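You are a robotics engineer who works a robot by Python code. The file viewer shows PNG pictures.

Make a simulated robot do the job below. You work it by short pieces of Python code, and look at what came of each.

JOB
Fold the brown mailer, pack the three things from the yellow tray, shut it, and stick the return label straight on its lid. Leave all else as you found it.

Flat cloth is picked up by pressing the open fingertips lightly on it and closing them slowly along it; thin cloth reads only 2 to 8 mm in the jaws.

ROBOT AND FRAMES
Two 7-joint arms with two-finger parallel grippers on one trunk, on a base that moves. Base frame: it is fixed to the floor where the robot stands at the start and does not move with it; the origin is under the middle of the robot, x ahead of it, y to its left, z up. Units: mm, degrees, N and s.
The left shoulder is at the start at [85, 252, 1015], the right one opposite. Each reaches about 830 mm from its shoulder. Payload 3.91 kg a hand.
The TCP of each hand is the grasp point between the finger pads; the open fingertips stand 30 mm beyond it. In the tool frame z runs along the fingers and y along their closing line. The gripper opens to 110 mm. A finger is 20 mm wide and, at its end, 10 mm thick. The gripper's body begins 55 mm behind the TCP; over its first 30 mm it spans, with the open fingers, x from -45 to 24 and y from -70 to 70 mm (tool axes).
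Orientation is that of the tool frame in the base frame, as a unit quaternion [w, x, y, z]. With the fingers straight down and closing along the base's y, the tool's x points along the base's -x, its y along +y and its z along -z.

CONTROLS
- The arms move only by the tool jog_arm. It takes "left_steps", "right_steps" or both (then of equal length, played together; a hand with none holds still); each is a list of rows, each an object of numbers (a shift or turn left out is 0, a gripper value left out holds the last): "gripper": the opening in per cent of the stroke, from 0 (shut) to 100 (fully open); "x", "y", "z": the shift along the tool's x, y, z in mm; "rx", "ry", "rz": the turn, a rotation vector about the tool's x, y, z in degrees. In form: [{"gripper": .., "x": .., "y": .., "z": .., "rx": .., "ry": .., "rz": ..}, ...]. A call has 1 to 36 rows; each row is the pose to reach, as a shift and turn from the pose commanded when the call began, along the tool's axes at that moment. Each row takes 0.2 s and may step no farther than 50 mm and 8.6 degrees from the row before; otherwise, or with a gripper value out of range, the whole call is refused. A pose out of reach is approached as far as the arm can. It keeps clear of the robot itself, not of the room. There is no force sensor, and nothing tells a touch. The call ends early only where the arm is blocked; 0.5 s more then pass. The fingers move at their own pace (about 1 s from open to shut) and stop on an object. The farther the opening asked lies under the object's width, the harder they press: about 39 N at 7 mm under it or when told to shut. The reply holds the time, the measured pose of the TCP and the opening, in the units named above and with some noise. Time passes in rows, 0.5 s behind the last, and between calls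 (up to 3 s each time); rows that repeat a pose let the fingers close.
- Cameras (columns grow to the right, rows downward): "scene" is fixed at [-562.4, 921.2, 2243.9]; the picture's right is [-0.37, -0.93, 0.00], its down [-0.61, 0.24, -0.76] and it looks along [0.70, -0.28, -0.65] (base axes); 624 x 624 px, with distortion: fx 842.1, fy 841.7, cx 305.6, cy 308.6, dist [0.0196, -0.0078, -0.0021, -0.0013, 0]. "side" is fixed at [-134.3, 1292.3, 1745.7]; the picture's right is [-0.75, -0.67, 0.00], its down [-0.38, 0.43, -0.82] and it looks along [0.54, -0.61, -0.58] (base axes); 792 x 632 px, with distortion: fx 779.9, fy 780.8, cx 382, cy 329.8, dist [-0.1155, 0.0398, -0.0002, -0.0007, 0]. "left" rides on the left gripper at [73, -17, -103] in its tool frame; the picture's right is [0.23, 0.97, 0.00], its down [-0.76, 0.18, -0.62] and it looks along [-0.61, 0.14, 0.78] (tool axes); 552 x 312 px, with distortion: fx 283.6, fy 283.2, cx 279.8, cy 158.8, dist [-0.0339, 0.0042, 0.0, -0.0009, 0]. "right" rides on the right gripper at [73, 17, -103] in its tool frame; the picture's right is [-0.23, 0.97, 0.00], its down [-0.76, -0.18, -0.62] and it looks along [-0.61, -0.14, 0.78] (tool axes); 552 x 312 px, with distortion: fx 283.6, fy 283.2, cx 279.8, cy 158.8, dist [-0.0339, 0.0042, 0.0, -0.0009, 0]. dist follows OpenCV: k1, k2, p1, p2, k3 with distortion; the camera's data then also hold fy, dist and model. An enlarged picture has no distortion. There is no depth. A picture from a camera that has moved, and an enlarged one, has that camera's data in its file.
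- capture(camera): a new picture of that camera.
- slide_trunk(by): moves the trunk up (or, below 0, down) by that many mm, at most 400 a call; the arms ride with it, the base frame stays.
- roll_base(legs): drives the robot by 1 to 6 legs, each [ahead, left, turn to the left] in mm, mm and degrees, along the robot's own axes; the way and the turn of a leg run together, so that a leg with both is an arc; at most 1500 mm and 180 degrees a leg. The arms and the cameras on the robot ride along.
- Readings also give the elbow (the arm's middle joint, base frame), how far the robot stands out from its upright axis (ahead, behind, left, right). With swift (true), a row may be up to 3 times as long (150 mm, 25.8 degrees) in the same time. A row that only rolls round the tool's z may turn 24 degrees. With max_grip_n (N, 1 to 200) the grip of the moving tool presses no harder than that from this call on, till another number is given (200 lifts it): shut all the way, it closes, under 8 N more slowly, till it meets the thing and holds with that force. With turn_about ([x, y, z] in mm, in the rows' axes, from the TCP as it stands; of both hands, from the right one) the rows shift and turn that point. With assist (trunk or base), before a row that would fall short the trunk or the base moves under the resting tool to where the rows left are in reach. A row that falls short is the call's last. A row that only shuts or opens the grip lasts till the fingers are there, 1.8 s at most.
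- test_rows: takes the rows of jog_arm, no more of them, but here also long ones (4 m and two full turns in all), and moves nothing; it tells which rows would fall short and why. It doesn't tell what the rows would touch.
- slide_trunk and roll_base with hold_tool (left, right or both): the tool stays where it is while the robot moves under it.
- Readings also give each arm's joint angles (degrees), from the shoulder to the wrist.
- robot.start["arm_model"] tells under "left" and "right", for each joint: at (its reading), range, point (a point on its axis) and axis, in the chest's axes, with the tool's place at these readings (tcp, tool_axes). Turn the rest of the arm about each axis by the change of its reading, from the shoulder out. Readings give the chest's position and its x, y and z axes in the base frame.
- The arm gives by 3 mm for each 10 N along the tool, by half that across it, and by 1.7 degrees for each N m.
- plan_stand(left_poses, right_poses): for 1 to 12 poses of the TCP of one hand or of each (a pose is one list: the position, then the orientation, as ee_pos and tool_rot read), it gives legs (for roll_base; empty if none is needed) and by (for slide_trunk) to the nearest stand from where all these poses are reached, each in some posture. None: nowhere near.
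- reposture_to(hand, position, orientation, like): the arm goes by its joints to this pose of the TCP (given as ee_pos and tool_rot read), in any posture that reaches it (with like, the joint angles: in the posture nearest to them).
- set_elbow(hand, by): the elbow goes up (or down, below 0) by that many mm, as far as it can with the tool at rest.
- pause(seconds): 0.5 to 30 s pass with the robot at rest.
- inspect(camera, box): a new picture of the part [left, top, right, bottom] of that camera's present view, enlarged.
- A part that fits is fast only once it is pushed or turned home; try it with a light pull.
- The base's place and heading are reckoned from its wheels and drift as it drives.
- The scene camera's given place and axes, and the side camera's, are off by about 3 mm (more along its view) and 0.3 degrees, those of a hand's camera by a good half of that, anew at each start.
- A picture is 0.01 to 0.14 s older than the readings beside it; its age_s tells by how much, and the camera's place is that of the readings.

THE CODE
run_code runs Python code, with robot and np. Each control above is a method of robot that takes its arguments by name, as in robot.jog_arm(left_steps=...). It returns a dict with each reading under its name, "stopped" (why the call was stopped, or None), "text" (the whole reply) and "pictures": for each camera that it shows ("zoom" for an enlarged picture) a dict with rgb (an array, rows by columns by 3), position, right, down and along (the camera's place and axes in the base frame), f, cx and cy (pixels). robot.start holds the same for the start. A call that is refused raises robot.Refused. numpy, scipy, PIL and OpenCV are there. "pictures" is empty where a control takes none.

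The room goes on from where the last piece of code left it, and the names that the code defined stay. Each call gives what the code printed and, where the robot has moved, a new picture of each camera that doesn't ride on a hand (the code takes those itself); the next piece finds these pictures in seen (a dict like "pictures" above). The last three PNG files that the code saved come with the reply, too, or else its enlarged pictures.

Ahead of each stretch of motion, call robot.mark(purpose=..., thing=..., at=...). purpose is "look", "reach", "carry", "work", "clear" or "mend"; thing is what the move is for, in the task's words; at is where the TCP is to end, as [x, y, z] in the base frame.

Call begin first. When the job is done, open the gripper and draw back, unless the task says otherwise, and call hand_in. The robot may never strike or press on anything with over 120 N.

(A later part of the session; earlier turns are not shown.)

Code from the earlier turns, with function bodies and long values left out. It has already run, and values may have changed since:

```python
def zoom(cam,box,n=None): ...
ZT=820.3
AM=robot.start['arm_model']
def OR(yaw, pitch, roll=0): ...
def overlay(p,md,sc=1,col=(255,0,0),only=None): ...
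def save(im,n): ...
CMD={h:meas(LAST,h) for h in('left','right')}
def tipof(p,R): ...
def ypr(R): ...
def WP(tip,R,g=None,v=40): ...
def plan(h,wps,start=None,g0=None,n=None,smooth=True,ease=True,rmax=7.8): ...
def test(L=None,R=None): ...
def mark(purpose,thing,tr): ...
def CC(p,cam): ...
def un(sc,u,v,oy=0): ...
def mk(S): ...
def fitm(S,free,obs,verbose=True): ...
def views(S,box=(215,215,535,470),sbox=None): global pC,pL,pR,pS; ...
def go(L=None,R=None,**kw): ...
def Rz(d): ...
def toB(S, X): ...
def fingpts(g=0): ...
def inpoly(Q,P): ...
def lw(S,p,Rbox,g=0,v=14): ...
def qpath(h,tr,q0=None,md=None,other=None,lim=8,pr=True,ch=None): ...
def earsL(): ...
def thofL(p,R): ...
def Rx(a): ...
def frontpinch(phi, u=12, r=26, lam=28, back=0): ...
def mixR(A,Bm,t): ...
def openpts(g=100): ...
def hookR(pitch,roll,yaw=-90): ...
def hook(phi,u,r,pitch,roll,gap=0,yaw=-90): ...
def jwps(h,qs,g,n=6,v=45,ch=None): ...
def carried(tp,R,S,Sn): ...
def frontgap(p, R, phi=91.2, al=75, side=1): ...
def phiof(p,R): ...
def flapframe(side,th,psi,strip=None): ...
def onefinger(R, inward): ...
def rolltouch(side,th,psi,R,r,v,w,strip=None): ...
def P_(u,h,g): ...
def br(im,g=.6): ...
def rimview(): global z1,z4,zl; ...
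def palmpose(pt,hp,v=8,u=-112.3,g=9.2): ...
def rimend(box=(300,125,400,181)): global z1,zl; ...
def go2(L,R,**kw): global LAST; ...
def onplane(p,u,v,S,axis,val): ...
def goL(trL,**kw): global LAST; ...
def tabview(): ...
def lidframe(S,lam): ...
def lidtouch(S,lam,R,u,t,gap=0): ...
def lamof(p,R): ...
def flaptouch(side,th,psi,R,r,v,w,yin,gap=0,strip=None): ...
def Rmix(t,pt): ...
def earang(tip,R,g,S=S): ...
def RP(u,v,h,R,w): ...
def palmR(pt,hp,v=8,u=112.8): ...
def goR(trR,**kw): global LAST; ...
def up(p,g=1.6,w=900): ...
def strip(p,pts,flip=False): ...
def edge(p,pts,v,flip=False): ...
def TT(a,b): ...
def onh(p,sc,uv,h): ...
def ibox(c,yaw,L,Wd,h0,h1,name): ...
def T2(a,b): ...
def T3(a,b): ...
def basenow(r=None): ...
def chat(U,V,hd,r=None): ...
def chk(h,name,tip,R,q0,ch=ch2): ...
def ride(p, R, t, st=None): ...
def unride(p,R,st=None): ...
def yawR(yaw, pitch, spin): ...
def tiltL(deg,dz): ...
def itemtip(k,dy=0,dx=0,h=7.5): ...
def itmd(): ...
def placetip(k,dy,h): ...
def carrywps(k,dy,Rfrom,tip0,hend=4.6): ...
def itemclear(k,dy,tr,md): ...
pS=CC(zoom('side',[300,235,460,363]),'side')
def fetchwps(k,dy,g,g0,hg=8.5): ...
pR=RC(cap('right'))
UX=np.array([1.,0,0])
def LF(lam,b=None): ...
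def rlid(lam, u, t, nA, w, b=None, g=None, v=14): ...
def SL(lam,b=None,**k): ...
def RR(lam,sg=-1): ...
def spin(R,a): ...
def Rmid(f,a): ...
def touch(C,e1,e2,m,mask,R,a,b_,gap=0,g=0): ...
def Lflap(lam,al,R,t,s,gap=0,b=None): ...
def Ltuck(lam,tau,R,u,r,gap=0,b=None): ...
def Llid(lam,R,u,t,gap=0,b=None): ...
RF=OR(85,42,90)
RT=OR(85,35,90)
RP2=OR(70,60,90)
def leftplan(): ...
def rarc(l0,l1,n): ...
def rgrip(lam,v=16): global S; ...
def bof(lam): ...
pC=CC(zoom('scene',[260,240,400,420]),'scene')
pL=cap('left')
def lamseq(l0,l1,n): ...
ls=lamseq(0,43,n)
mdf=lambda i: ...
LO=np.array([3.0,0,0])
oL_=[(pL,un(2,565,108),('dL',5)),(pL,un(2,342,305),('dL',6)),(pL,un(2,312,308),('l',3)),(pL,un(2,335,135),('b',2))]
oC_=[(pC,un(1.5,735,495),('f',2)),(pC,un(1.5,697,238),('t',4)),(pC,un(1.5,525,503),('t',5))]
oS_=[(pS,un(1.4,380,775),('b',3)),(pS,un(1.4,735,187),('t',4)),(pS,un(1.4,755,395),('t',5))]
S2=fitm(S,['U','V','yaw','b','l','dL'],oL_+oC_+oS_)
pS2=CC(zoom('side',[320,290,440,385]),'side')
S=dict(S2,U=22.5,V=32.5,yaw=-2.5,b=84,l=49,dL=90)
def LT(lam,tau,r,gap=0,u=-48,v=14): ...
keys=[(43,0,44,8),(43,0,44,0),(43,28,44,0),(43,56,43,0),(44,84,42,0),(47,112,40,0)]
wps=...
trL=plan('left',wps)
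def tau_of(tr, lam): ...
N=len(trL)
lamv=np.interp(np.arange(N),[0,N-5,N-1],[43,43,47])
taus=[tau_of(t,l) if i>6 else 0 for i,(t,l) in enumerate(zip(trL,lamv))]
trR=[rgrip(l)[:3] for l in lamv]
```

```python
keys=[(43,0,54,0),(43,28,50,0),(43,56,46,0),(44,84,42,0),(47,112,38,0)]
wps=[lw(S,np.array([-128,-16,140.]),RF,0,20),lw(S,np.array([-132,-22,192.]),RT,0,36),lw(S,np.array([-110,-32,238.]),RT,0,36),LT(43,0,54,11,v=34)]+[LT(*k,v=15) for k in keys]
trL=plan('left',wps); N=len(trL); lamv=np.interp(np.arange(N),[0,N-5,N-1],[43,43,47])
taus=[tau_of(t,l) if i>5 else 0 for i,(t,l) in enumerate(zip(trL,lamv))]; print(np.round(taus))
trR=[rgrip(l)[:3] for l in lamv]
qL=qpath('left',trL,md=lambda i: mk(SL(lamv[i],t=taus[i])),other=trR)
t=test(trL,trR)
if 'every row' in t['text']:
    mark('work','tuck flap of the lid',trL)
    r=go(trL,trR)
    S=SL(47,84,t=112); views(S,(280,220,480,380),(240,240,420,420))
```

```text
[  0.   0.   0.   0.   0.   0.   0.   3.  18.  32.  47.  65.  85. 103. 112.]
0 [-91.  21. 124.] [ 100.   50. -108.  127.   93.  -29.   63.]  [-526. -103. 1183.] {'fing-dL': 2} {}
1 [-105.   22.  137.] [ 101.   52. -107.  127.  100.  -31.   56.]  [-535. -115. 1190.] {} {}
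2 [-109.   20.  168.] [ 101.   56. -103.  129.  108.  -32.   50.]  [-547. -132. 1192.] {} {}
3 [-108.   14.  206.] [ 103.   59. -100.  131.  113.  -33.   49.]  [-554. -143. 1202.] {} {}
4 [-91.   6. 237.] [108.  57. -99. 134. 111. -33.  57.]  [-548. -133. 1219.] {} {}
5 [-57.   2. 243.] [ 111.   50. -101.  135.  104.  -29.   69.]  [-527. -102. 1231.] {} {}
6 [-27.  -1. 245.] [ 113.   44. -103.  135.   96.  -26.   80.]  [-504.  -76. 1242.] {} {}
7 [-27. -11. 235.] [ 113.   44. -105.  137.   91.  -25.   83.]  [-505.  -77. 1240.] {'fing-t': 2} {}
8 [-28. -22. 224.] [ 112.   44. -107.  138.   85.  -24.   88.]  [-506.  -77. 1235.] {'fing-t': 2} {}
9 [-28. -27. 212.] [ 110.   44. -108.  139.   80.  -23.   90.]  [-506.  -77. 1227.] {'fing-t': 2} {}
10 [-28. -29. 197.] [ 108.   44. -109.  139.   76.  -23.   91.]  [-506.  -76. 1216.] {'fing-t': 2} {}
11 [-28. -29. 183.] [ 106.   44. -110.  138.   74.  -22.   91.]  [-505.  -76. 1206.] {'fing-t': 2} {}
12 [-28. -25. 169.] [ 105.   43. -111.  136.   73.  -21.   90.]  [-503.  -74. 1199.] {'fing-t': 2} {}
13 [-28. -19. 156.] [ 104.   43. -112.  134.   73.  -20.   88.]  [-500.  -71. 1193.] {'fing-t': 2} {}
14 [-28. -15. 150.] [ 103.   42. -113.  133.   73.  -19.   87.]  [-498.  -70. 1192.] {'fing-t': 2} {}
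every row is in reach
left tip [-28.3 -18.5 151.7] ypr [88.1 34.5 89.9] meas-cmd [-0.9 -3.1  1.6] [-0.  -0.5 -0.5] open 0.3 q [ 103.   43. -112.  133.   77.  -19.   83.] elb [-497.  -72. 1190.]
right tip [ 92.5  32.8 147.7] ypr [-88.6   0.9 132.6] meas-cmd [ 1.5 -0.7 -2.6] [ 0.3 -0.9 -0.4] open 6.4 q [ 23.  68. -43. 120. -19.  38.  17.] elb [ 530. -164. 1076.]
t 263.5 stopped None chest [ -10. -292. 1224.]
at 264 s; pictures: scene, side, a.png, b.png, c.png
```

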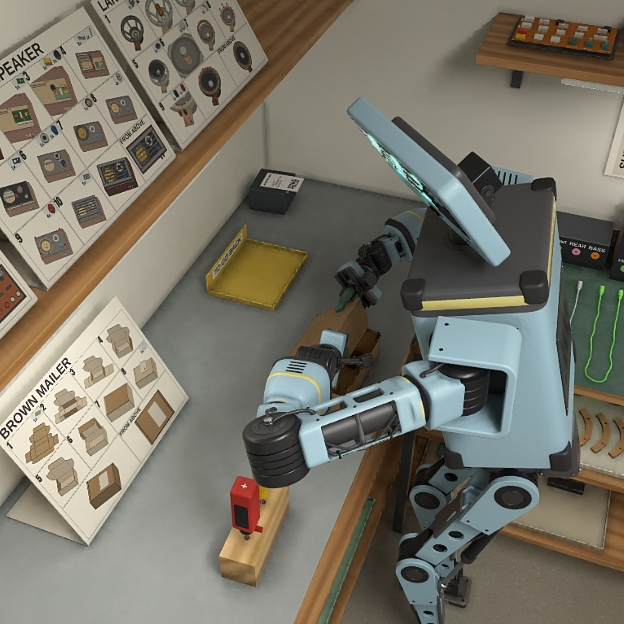

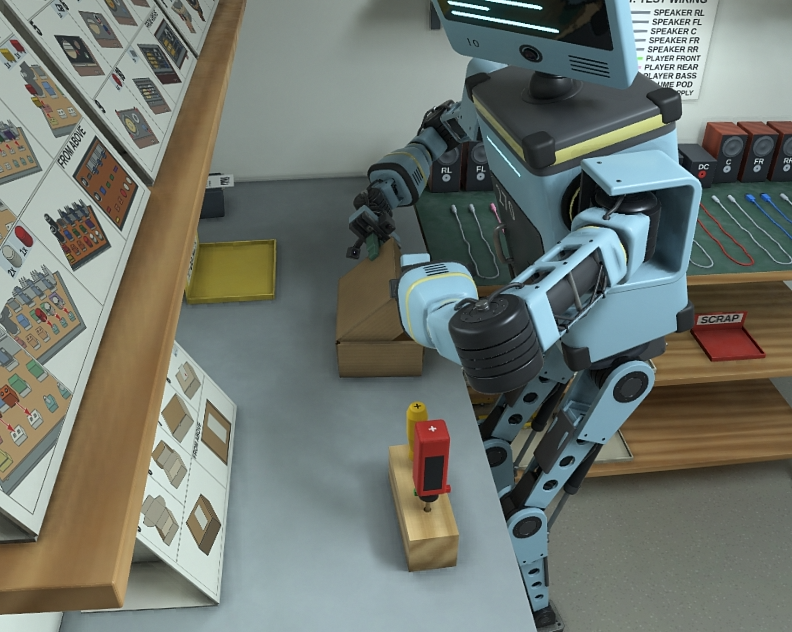

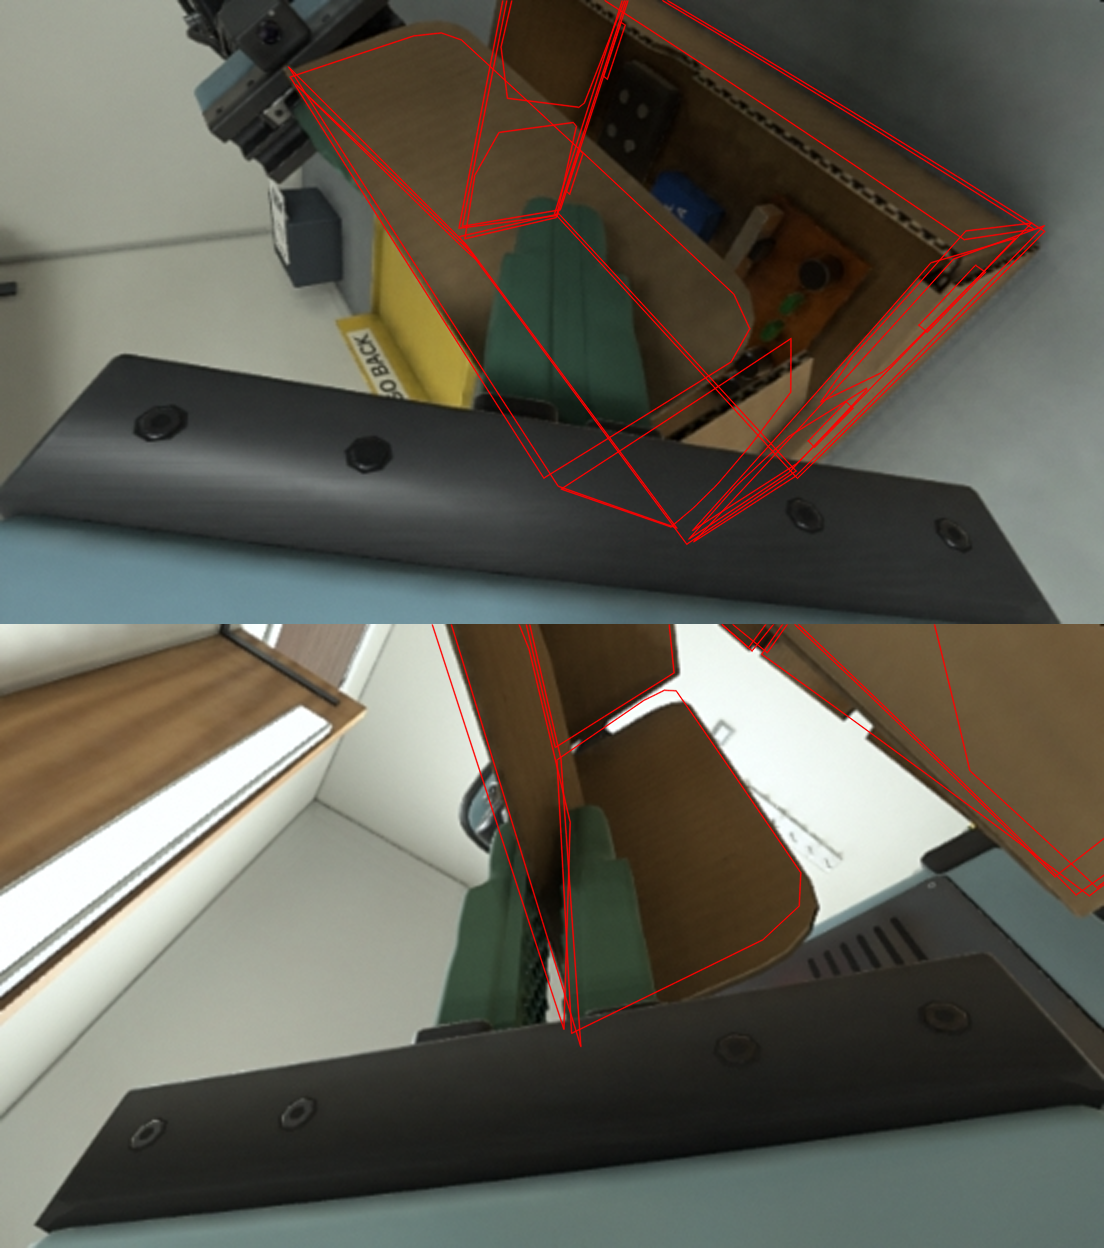

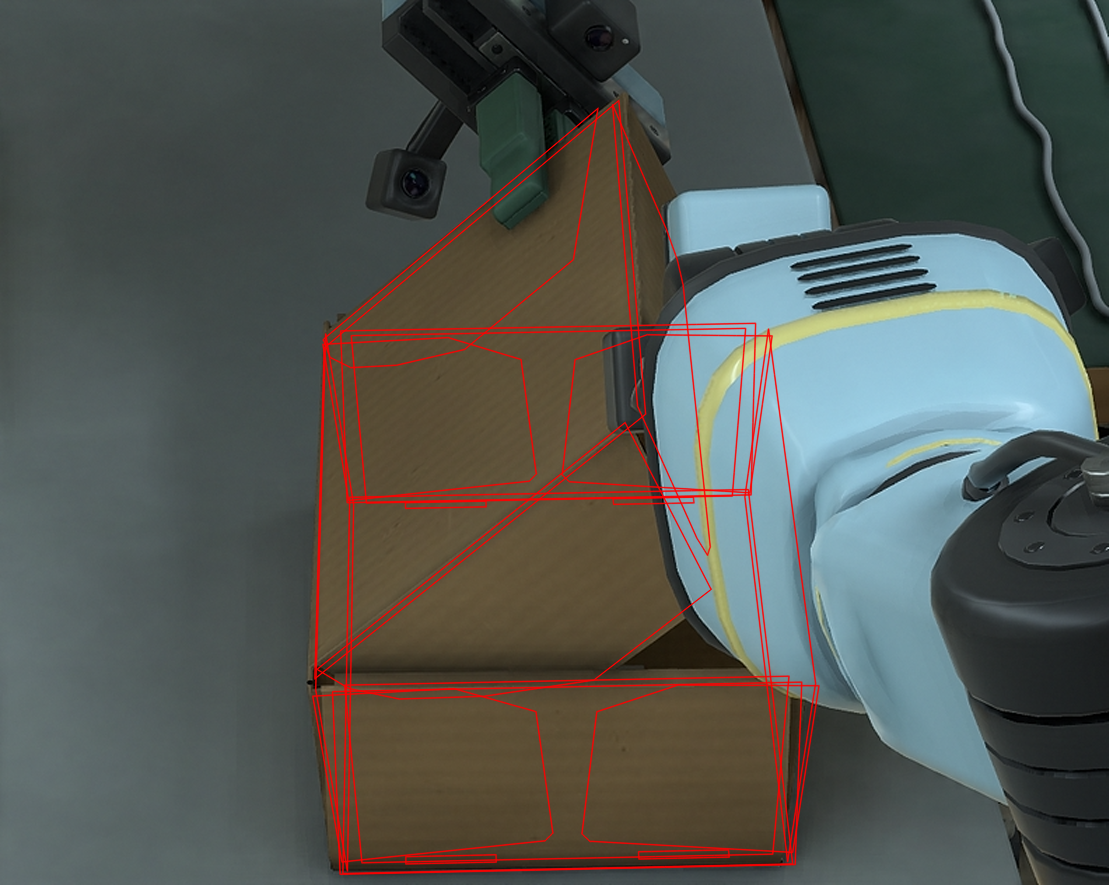

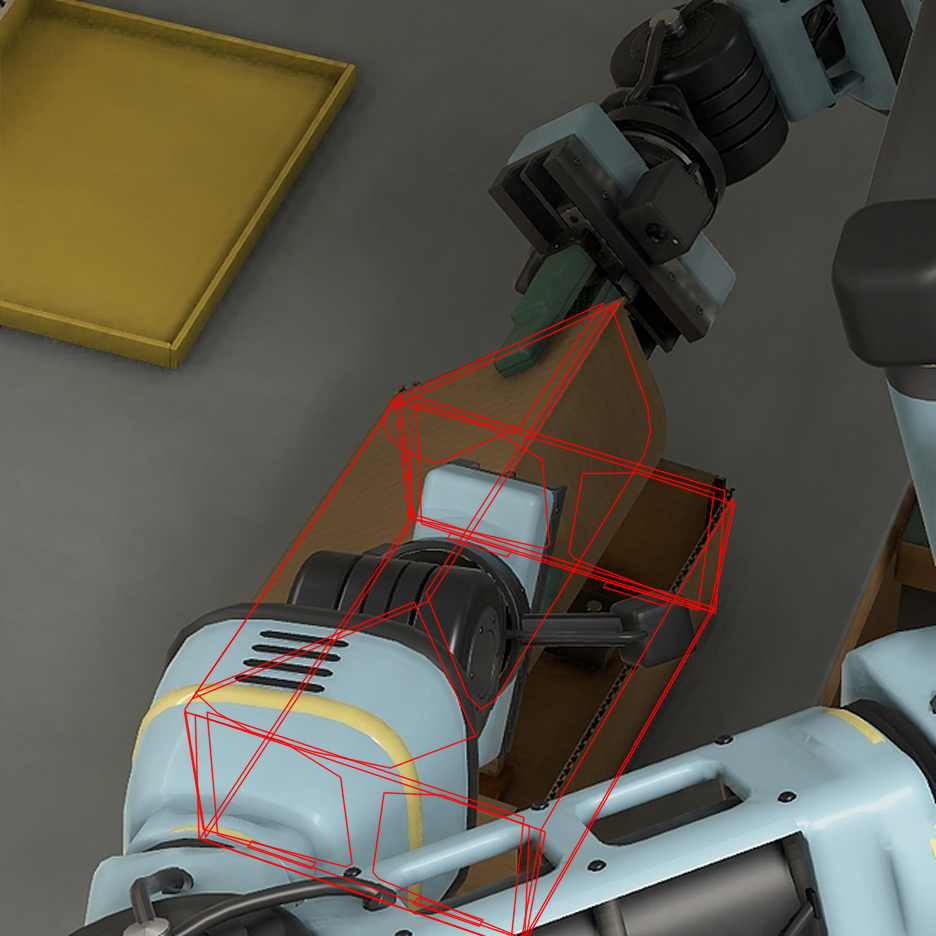

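```python
print(AM['left']['rg'])
S=SL(47,84,t=110)
n=8; ls=lamseq(47,71,n)
taus=np.interp(ls,[47,52,58,66,71],[112,114,112,103,96]); rs=np.interp(ls,[47,58,66,71],[38,36,32,28])
trL=[LT(l,t,r)[:3] for l,t,r in zip(ls,taus,rs)]; trR=rarc(47,71,n)
qL=qpath('left',trL,md=lambda i: mk(SL(ls[i],t=taus[i])),other=trR)
qR=qpath('right',trR,md=lambda i: mk(SL(ls[i],t=taus[i])),other=trL)
for l,t in zip(ls,taus): print(round(l),round(t),toB(S,mk(SL(l,t=t))['t'][4]-[0,0,ZT]).round())
print(Llid(71,RP2,-15,135),Llid(90,RP2,-15,135),ypr(RP2))
RPm=OR(78,45,90)
w2=[lw(S,np.array([-46,-80,112.]),RT,0,16),lw(S,np.array([-38,-76,140.]),OR(82,38,90),0,22),lw(S,np.array([-24,-56,152.]),OR(75,52,90),0,22),lw(S,Llid(71,RP2,-15,135,gap=0)[0],RP2,0,14)]
tr2=plan('left',w2,start=trL[-1][:2])
qL2=qpath('left',tr2,q0=qL,md=mk(SL(71,t=86)),other=trR[-1])
test(trL+tr2,trR)
```

```text
[[ -66.  170.]
 [ -23.  147.]
 [-147.  147.]
 [   2.  144.]
 [-164.  164.]
 [-115.  115.]
 [-172.  172.]]
0 [-28. -17. 146.] [ 102.   43. -112.  133.   73.  -20.   86.]  [-499.  -72. 1184.] {'fing-t': 2} {}
1 [-28. -19. 138.] [ 100.   43. -112.  132.   71.  -20.   87.]  [-499.  -73. 1177.] {'fing-t': 2} {}
2 [-28. -23. 130.] [  98.   43. -112.  132.   68.  -20.   88.]  [-499.  -75. 1170.] {'fing-t': 2} {}
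3 [-28. -26. 123.] [  97.   43. -112.  132.   66.  -20.   88.]  [-499.  -77. 1162.] {'fing-t': 2} {}
4 [-28. -31. 117.] [  95.   43. -111.  133.   64.  -20.   89.]  [-500.  -80. 1155.] {'fing-t': 2} {}
5 [-28. -35. 111.] [  94.   43. -111.  133.   62.  -20.   90.]  [-501.  -82. 1149.] {'fing-t': 2} {}
6 [-29. -38. 105.] [  92.   43. -111.  133.   60.  -21.   90.]  [-501.  -85. 1143.] {'fing-t': 2} {}
7 [-29. -40. 103.] [  91.   44. -111.  133.   59.  -21.   90.]  [-501.  -86. 1140.] {'fing-t': 2} {}
0 [ 91.  31. 148.] [ 22.  67. -42. 120. -19.  39.  15.]  [ 528. -166. 1072.] {'fing-l': 1, 'fing-dR': 0} {}
1 [ 91.  27. 143.] [ 21.  66. -42. 120. -19.  39.  11.]  [ 528. -169. 1069.] {'fing-l': 0, 'fing-dR': 0} {}
2 [ 91.  23. 138.] [ 19.  66. -41. 119. -20.  39.   8.]  [ 527. -173. 1065.] {'fing-l': 0, 'fing-dR': 0} {}
3 [ 91.  20. 133.] [ 18.  65. -40. 119. -21.  40.   4.]  [ 526. -177. 1062.] {'fing-l': 0, 'fing-dR': 0} {}
4 [ 91.  17. 127.] [ 17.  64. -39. 119. -22.  40.   0.]  [ 524. -180. 1058.] {'fing-l': 0, 'fing-dR': 0} {}
5 [ 91.  14. 121.] [ 15.  64. -39. 118. -23.  41.  -3.]  [ 523. -184. 1054.] {'fing-l': 0, 'fing-dR': 0} {}
6 [ 91.  12. 115.] [ 14.  63. -38. 118. -24.  41.  -7.]  [ 521. -187. 1049.] {'fing-l': 0, 'fing-dR': 0} {}
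7 [ 91.  11. 112.] [ 14.  62. -38. 117. -24.  41.  -9.]  [ 520. -189. 1047.] {'fing-l': 0, 'fing-dR': 0} {}
49 113 [[ 85. -49. 110.]]
52 114 [[ 85. -49. 101.]]
56 113 [[ 85. -51.  94.]]
59 111 [[ 85. -54.  86.]]
62 107 [[ 85. -59.  78.]]
66 103 [[ 85. -64.  70.]]
69 98 [[ 85. -69.  62.]]
71 96 [[ 85. -71.  58.]]
(array([-15.  , -39.6 , 131.08]), (-20, 145)) (array([-15.  , -49.9 ,  83.96]), (-25, 133)) (np.float64(70.0), np.float64(59.99999999999999), np.float64(89.99999999999999))
0 [-28. -44. 108.] [  91.   44. -110.  134.   58.  -22.   92.]  [-503.  -87. 1139.] {'fing-t': 3} {}
1 [-24. -45. 125.] [  91.   44. -106.  137.   56.  -27.   97.]  [-501.  -86. 1140.] {} {}
2 [-18. -41. 141.] [  92.   42. -102.  138.   55.  -33.  104.]  [-494.  -77. 1143.] {} {}
3 [-12. -34. 148.] [  94.   37. -100.  139.   56.  -43.  111.]  [-474.  -56. 1152.] {} {}
4 [ -5. -24. 152.] [ 97.  32. -98. 137.  58. -51. 117.]  [-449.  -34. 1165.] {} {}
5 [ -0. -17. 149.] [ 99.  28. -98. 135.  60. -56. 120.]  [-430.  -20. 1172.] {} {}
6 [  4. -10. 139.] [ 99.  25. -98. 132.  61. -59. 123.]  [-413.  -11. 1172.] {'fing-l': 8, 'fing-t': 7} {}
7 [  6.  -6. 131.] [ 99.  23. -99. 131.  61. -60. 124.]  [-405.   -7. 1171.] {'fing-l': 2, 'fing-t': 3} {}
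every row is in reach
at 264 s; pictures: scene, side
```

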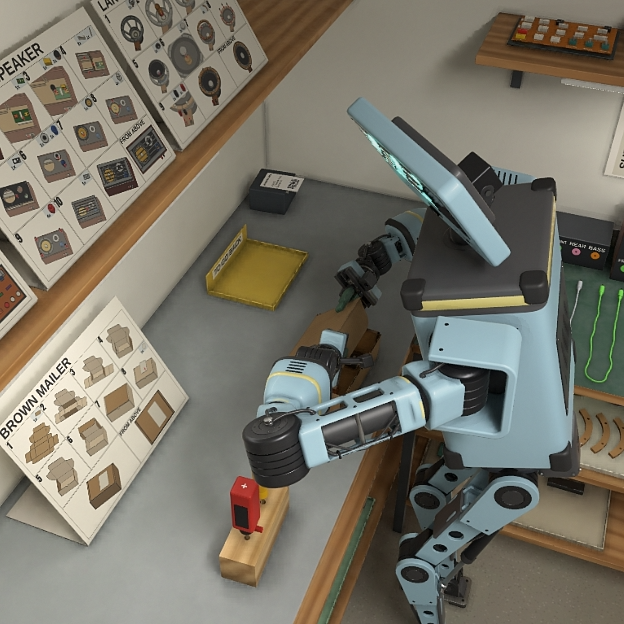

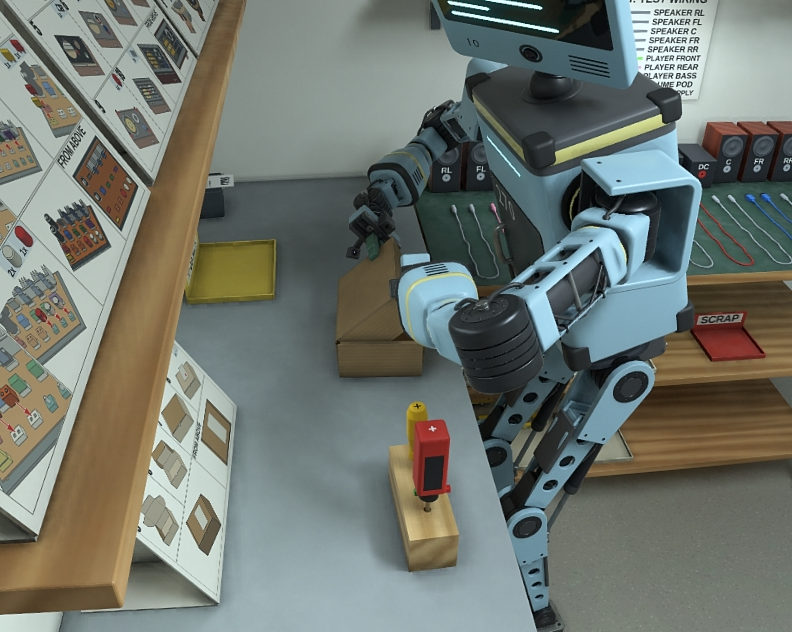

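```python
mark('work','lid of the brown mailer',trR)
r=go(trL,trR)
S=SL(71,84,t=96); views(S,(280,220,480,380),(240,240,420,420))
```

```text
left tip [-30.6 -41.7 102.6] ypr [88.1 35.1 89.7] meas-cmd [-1.9 -1.6 -0.2] [-0.2  0.1 -0.5] open 0.3 q [  92.   44. -111.  132.   62.  -20.   88.] elb [-501.  -87. 1141.]
right tip [ 90.5  11.6 111.4] ypr [-88.5   0.3 109.2] meas-cmd [-0.1  0.5 -0.8] [-0.2 -0.3 -0.5] open 6.3 q [ 13.  62. -38. 117. -24.  41.  -8.] elb [ 521. -192. 1046.]
t 265.6 stopped None chest [ -10. -292. 1224.]
at 266 s; pictures: scene, side, a.png, b.png, c.png
```

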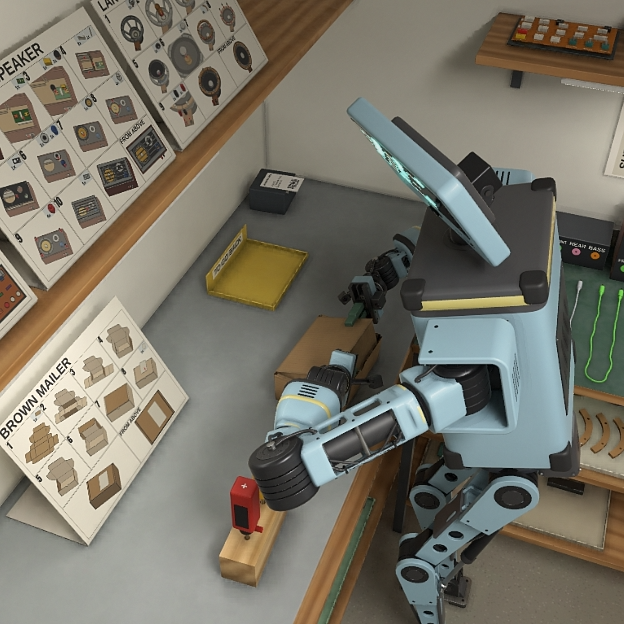

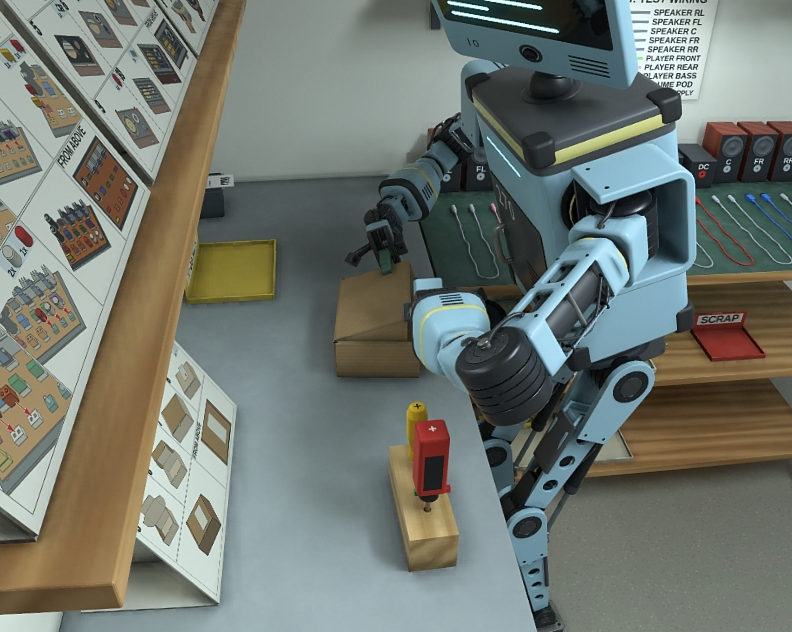

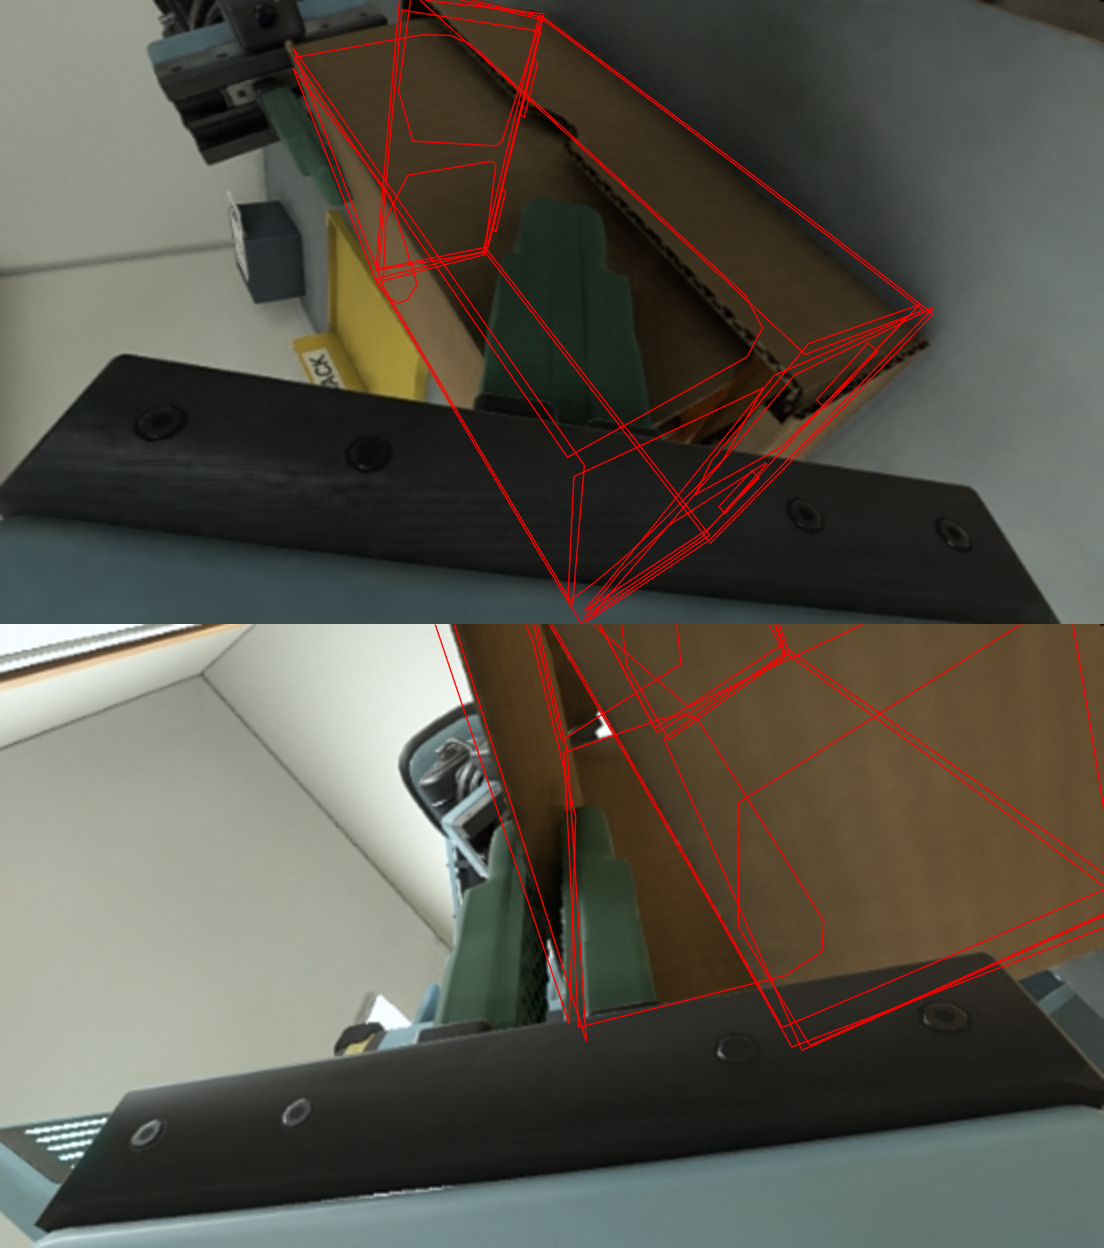

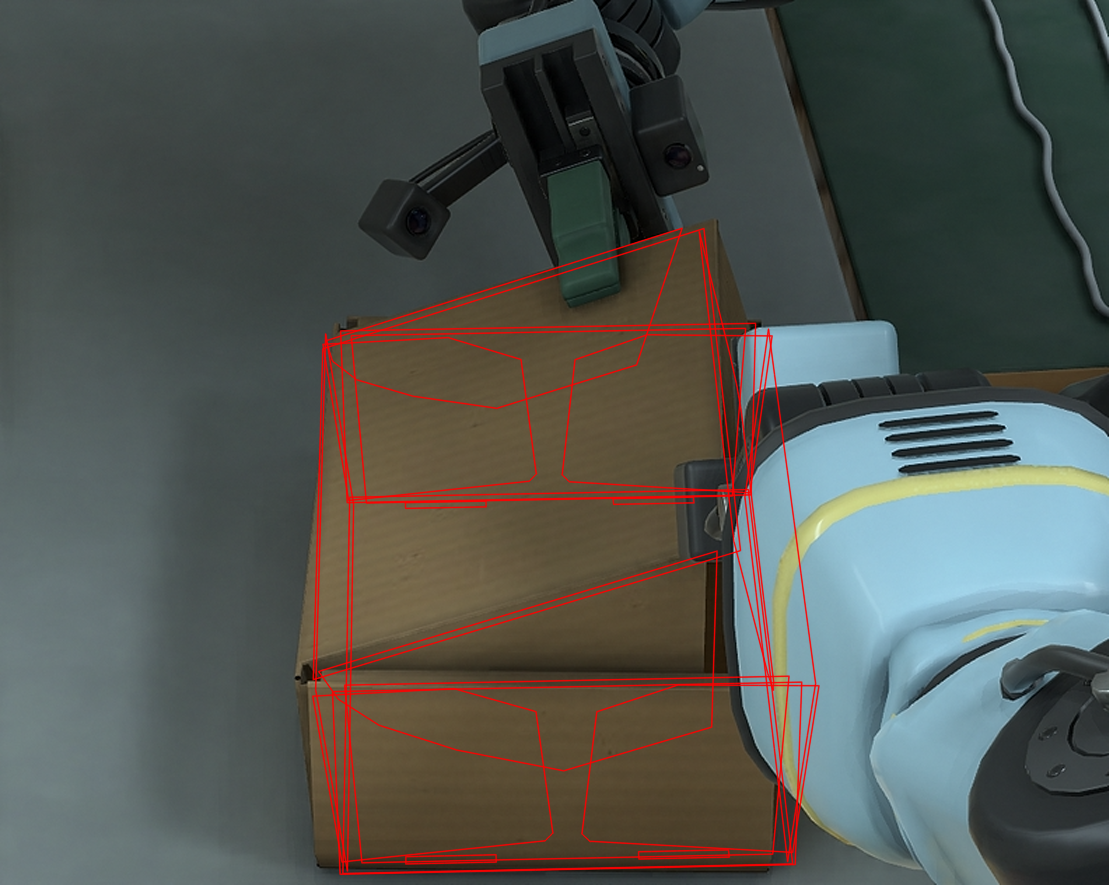

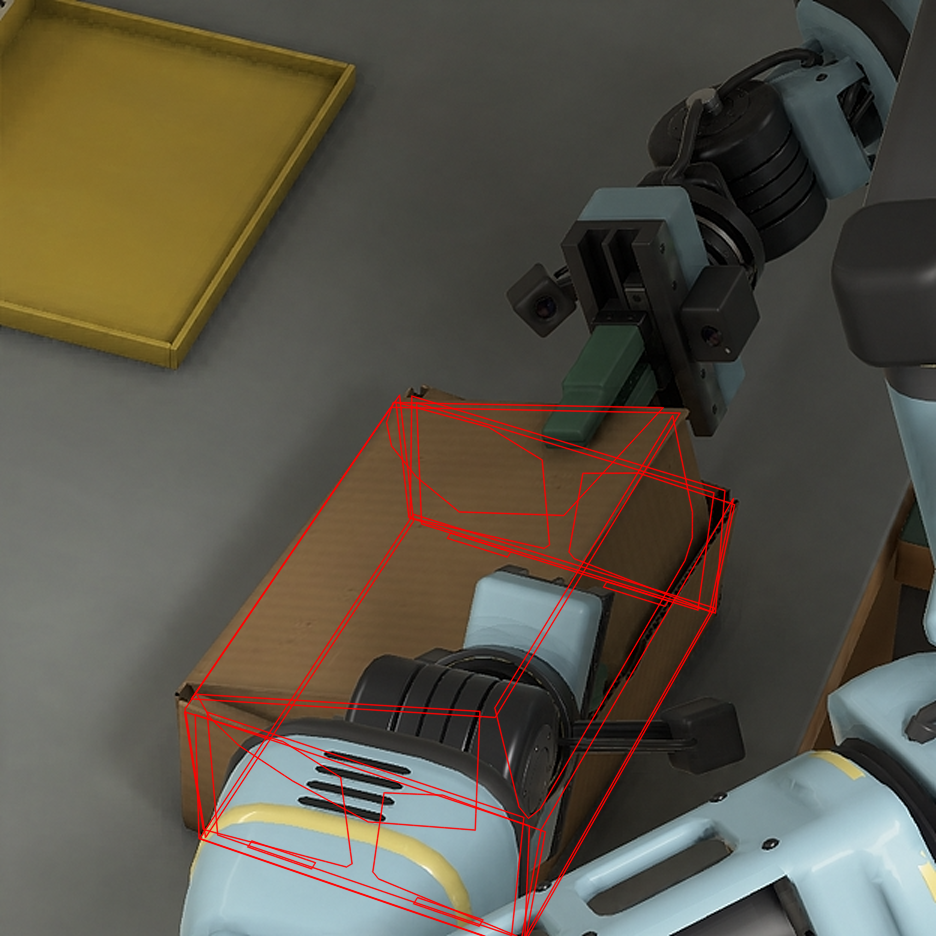

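```python
oL_=[(pL,un(2,798,416),('f',3)),(pL,un(2,290,45),('l',2)),(pL,un(2,922,342),('f',0)),(pL,un(2,540,18),('f',1))]
oC_=[(pC,un(1.5,180,695),('b',3)),(pC,un(1.5,686,411),('l',2)),(pC,un(1.5,727,492),('f',2)),(pC,un(1.5,406,392),('b',2))]
oS_=[(pS,un(1.4,299,679),('b',3)),(pS,un(1.4,715,222),('l',2)),(pS,un(1.4,320,862),('base',3)),(pS,un(1.4,770,866),('base',0))]
S2=fitm(S,['U','V','yaw','b','l','f'],oL_+oC_+oS_)
save(np.vstack([overlay(pL,mk(S2),2),overlay(pR,mk(S2),2)]),'a.png'); save(overlay(pS,mk(S2),1.4),'b.png'); save(overlay(pC,mk(S2),1.5),'c.png')
print(toB(S2,tipof(*CMD['left'])),toB(S2,tipof(*CMD['right'])))
```

```text
{'U': 24.2, 'V': 35.5, 'yaw': -4.9, 'tip': 0, 'b': 85.7, 'l': 74.5, 'dR': 172, 'dL': 90, 'ebR': 90, 'f': 87.8, 'efR': 90, 'oR': 90, 'ebL': 90, 'efL': 90, 'oL': 90, 'iL': 180, 'iR': 180, 't': 96} [6.4 1.2 4.9 3.1 1.  0.7 2.8 2.5 0.5 1.4 0.9 0.3]
[[-46.27 -79.61 102.79]] [[ 68.27 -18.91 112.37]]
at 266 s; pictures: a.png, b.png, c.png
```

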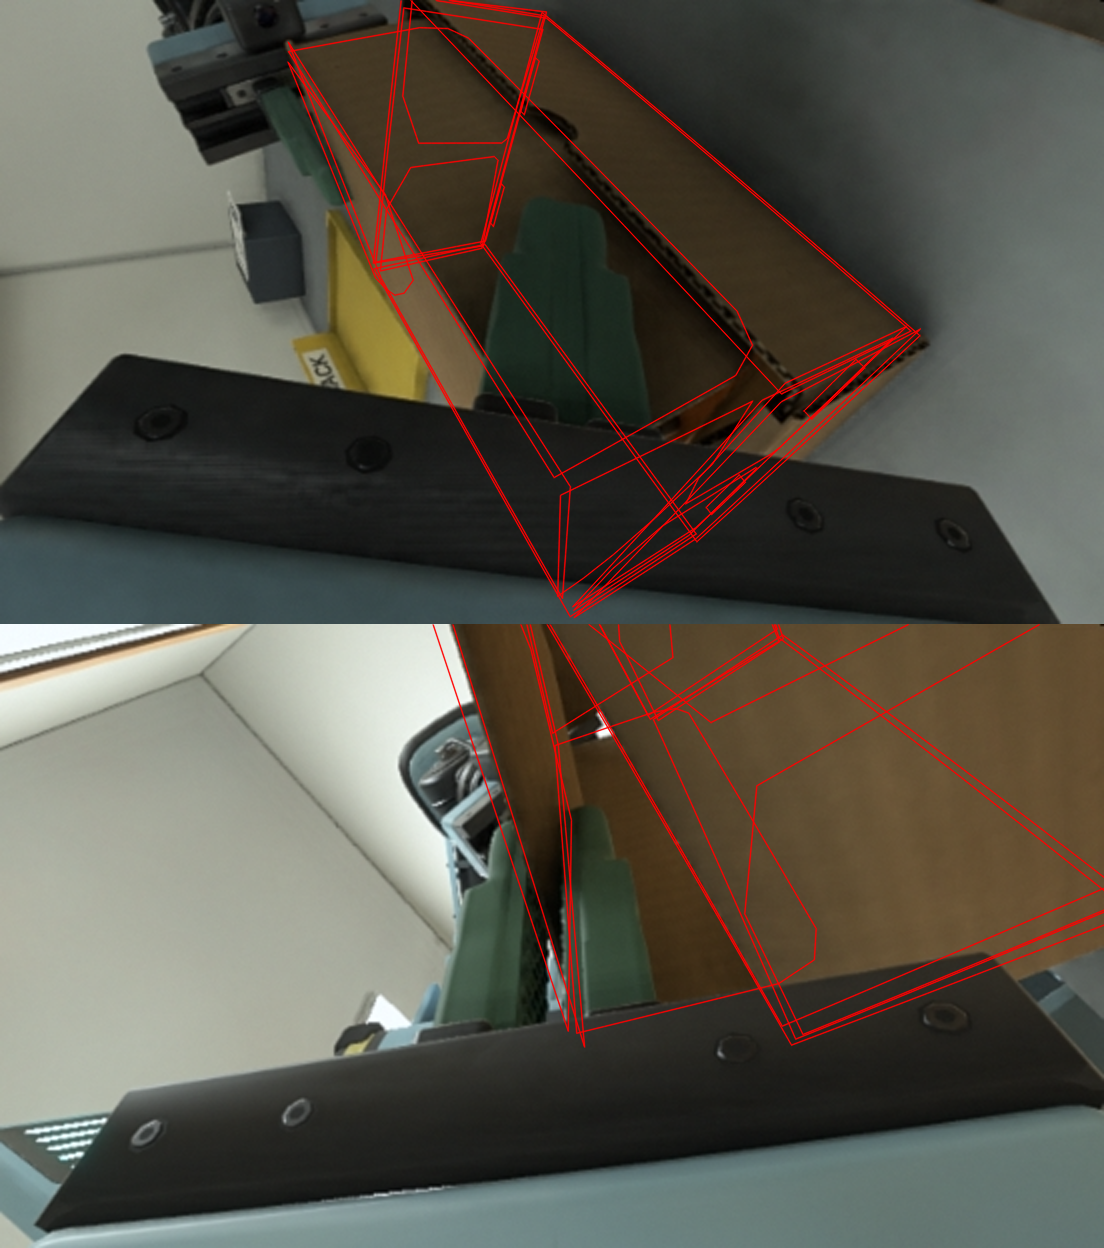

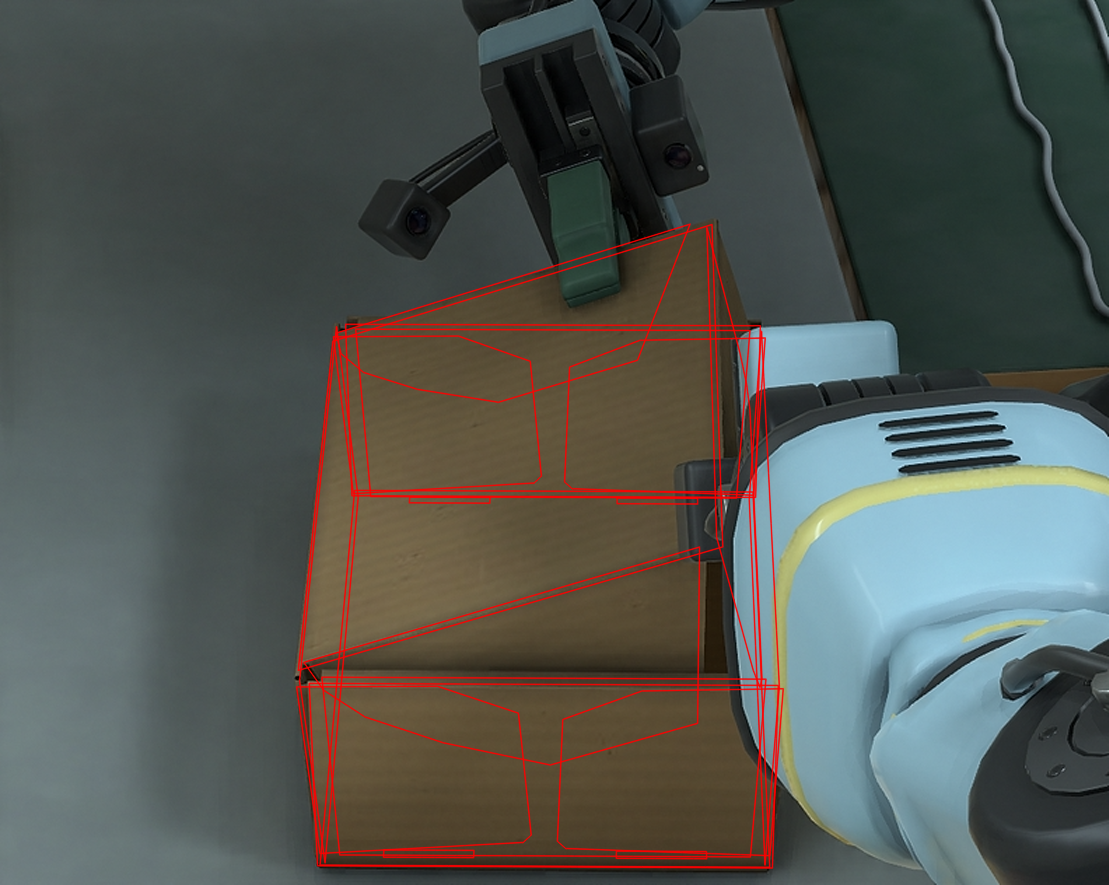

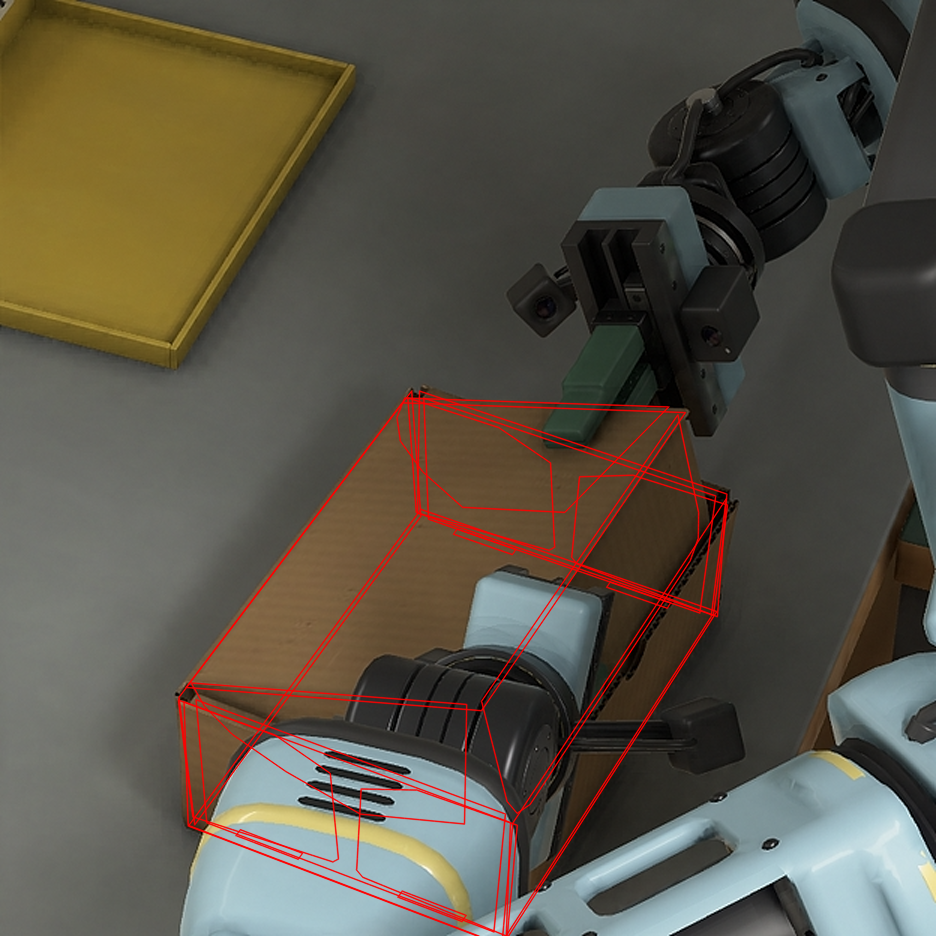

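```python
S=dict(S2,U=24,V=35.5,yaw=-4.6,b=85.7,f=86.5); S=SL(70.5,85.7,t=86)
RP2=OR(72,60,90)
pl,c=Llid(70.8,RP2,-12,127); print(pl,c)
w2=[lw(S,np.array([-45,-85,114.]),RT,0,16),lw(S,np.array([-37,-80,142.]),OR(82,38,90),0,22),lw(S,np.array([-22,-54,151.]),OR(76,52,90),0,22),lw(S,pl,RP2,0,14)]
trL=plan('left',w2)
qL=qpath('left',trL,md=mk(S),other=(*CMD['right'],6))
pR0,RR0=CMD['right']; tR0=tipof(pR0,RR0); ux=Rz(S['yaw'])@UX
wr=[WP(tR0,RR0,15,14),WP(tR0+ux*20,RR0,15,10),WP(tR0+ux*45,RR0,15,13),WP(tR0+ux*75+[0,0,2],RR0,15,24)]
trR=[(pR0,RR0,15.)]+plan('right',wr[1:],g0=15)
qR=qpath('right',trR,md=mk(S),other=trL[-1],lim=14)
test(trL,[(pR0,RR0,0)]*len(trL)+trR)
```

```text
[-12.   -34.16 129.07] (-17, 137)
0 [-28. -44. 109.] [  92.   44. -111.  133.   62.  -21.   88.]  [-502.  -85. 1144.] {'fing-t': 5} {}
1 [-25. -45. 127.] [  94.   43. -108.  136.   62.  -25.   92.]  [-501.  -81. 1151.] {} {}
2 [-19. -41. 143.] [  94.   42. -104.  137.   60.  -31.   99.]  [-493.  -73. 1154.] {} {}
3 [-10. -30. 148.] [  97.   36. -101.  137.   60.  -41.  107.]  [-471.  -50. 1164.] {} {}
4 [ -3. -17. 151.] [ 100.   31. -100.  135.   63.  -48.  113.]  [-444.  -27. 1179.] {} {}
5 [  3.  -8. 147.] [ 101.   27. -100.  132.   64.  -52.  115.]  [-427.  -16. 1185.] {} {}
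6 [  8.  -1. 136.] [ 102.   24. -100.  129.   65.  -54.  117.]  [-410.   -8. 1186.] {'fing-l': 7} {}
7 [  9.   2. 129.] [ 102.   23. -101.  128.   65.  -55.  117.]  [-403.   -4. 1184.] {'fing-l': 1} {}
0 [ 91.  11. 112.] [ 14.  62. -38. 117. -24.  41.  -8.]  [ 520. -189. 1047.] {'fing-l': 7, 'fing-dR': 5, 'fing-oR': 8, 'fing-iR': 8} {}
1 [ 94.  11. 112.] [ 13.  63. -37. 117. -24.  42.  -9.]  [ 521. -191. 1049.] {'fing-l': 7, 'fing-dR': 5, 'fing-oR': 8, 'fing-iR': 8} {}
2 [103.  10. 112.] [ 12.  64. -36. 117. -22.  43. -10.]  [ 525. -193. 1054.] {'fing-l': 7, 'fing-dR': 5, 'fing-oR': 8, 'fing-iR': 8} {}
3 [112.   9. 112.] [ 10.  65. -35. 116. -21.  44. -11.]  [ 528. -196. 1060.] {'fing-l': 7, 'fing-dR': 5, 'fing-oR': 8, 'fing-iR': 9} {}
4 [122.   8. 112.] [  9.  66. -33. 116. -20.  46. -13.]  [ 532. -198. 1067.] {'fing-l': 7, 'fing-dR': 4, 'fing-oR': 13, 'fing-iR': 13} {}
5 [135.   7. 112.] [  7.  68. -32. 115. -18.  48. -14.]  [ 537. -201. 1075.] {'fing-l': 10, 'fing-dR': 8, 'fing-oR': 13, 'fing-iR': 13} {}
6 [154.   6. 113.] [  4.  70. -29. 114. -15.  50. -17.]  [ 543. -204. 1089.] {} {}
7 [165.   5. 114.] [  2.  72. -28. 114. -13.  52. -18.]  [ 547. -205. 1098.] {} {}
every row is in reach
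at 266 s; pictures: scene, side
```

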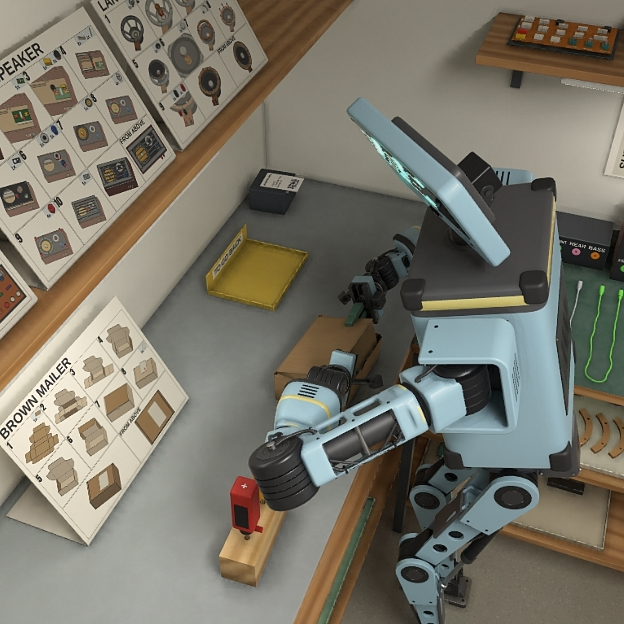

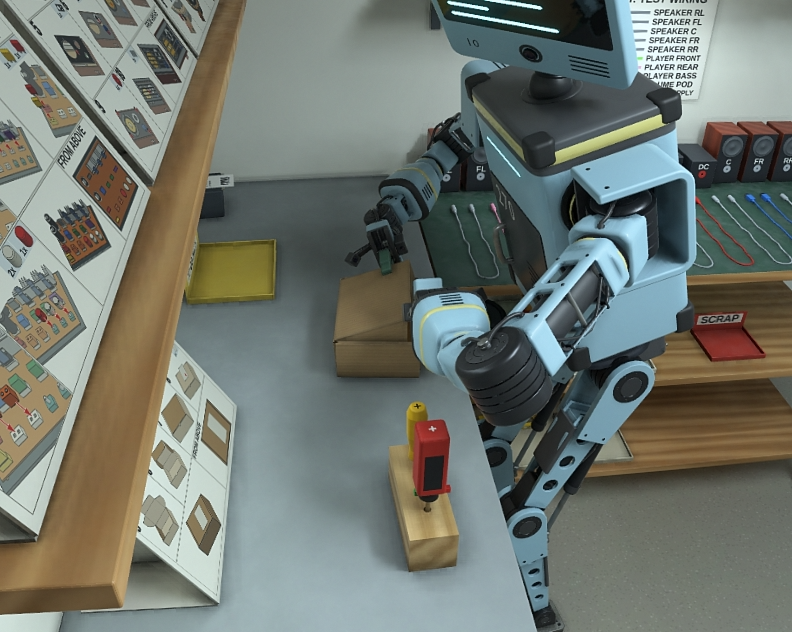

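```python
mark('reach','lid of the brown mailer',trL)
r=go(trL,None)
views(S,(280,220,480,380),(240,240,420,420))
```

```text
left tip [  8.6   0.7 128.2] ypr [76.8 60.1 90.3] meas-cmd [-0.7 -1.7 -0.9] [ 0.1  0.1 -0.4] open 0.3 q [ 102.   23. -102.  128.   65.  -55.  117.] elb [-405.   -8. 1186.]
right tip [ 90.7  10.8 109.6] ypr [-88.8   0.4 109.1] meas-cmd [ 0.1 -0.1 -2.6] [-0.1 -0.4 -0.2] open 6.3 q [ 14.  62. -38. 117. -24.  41.  -8.] elb [ 519. -189. 1048.]
t 267.5 stopped None chest [ -11. -294. 1225.]
at 267 s; pictures: scene, side, a.png, b.png, c.png
```

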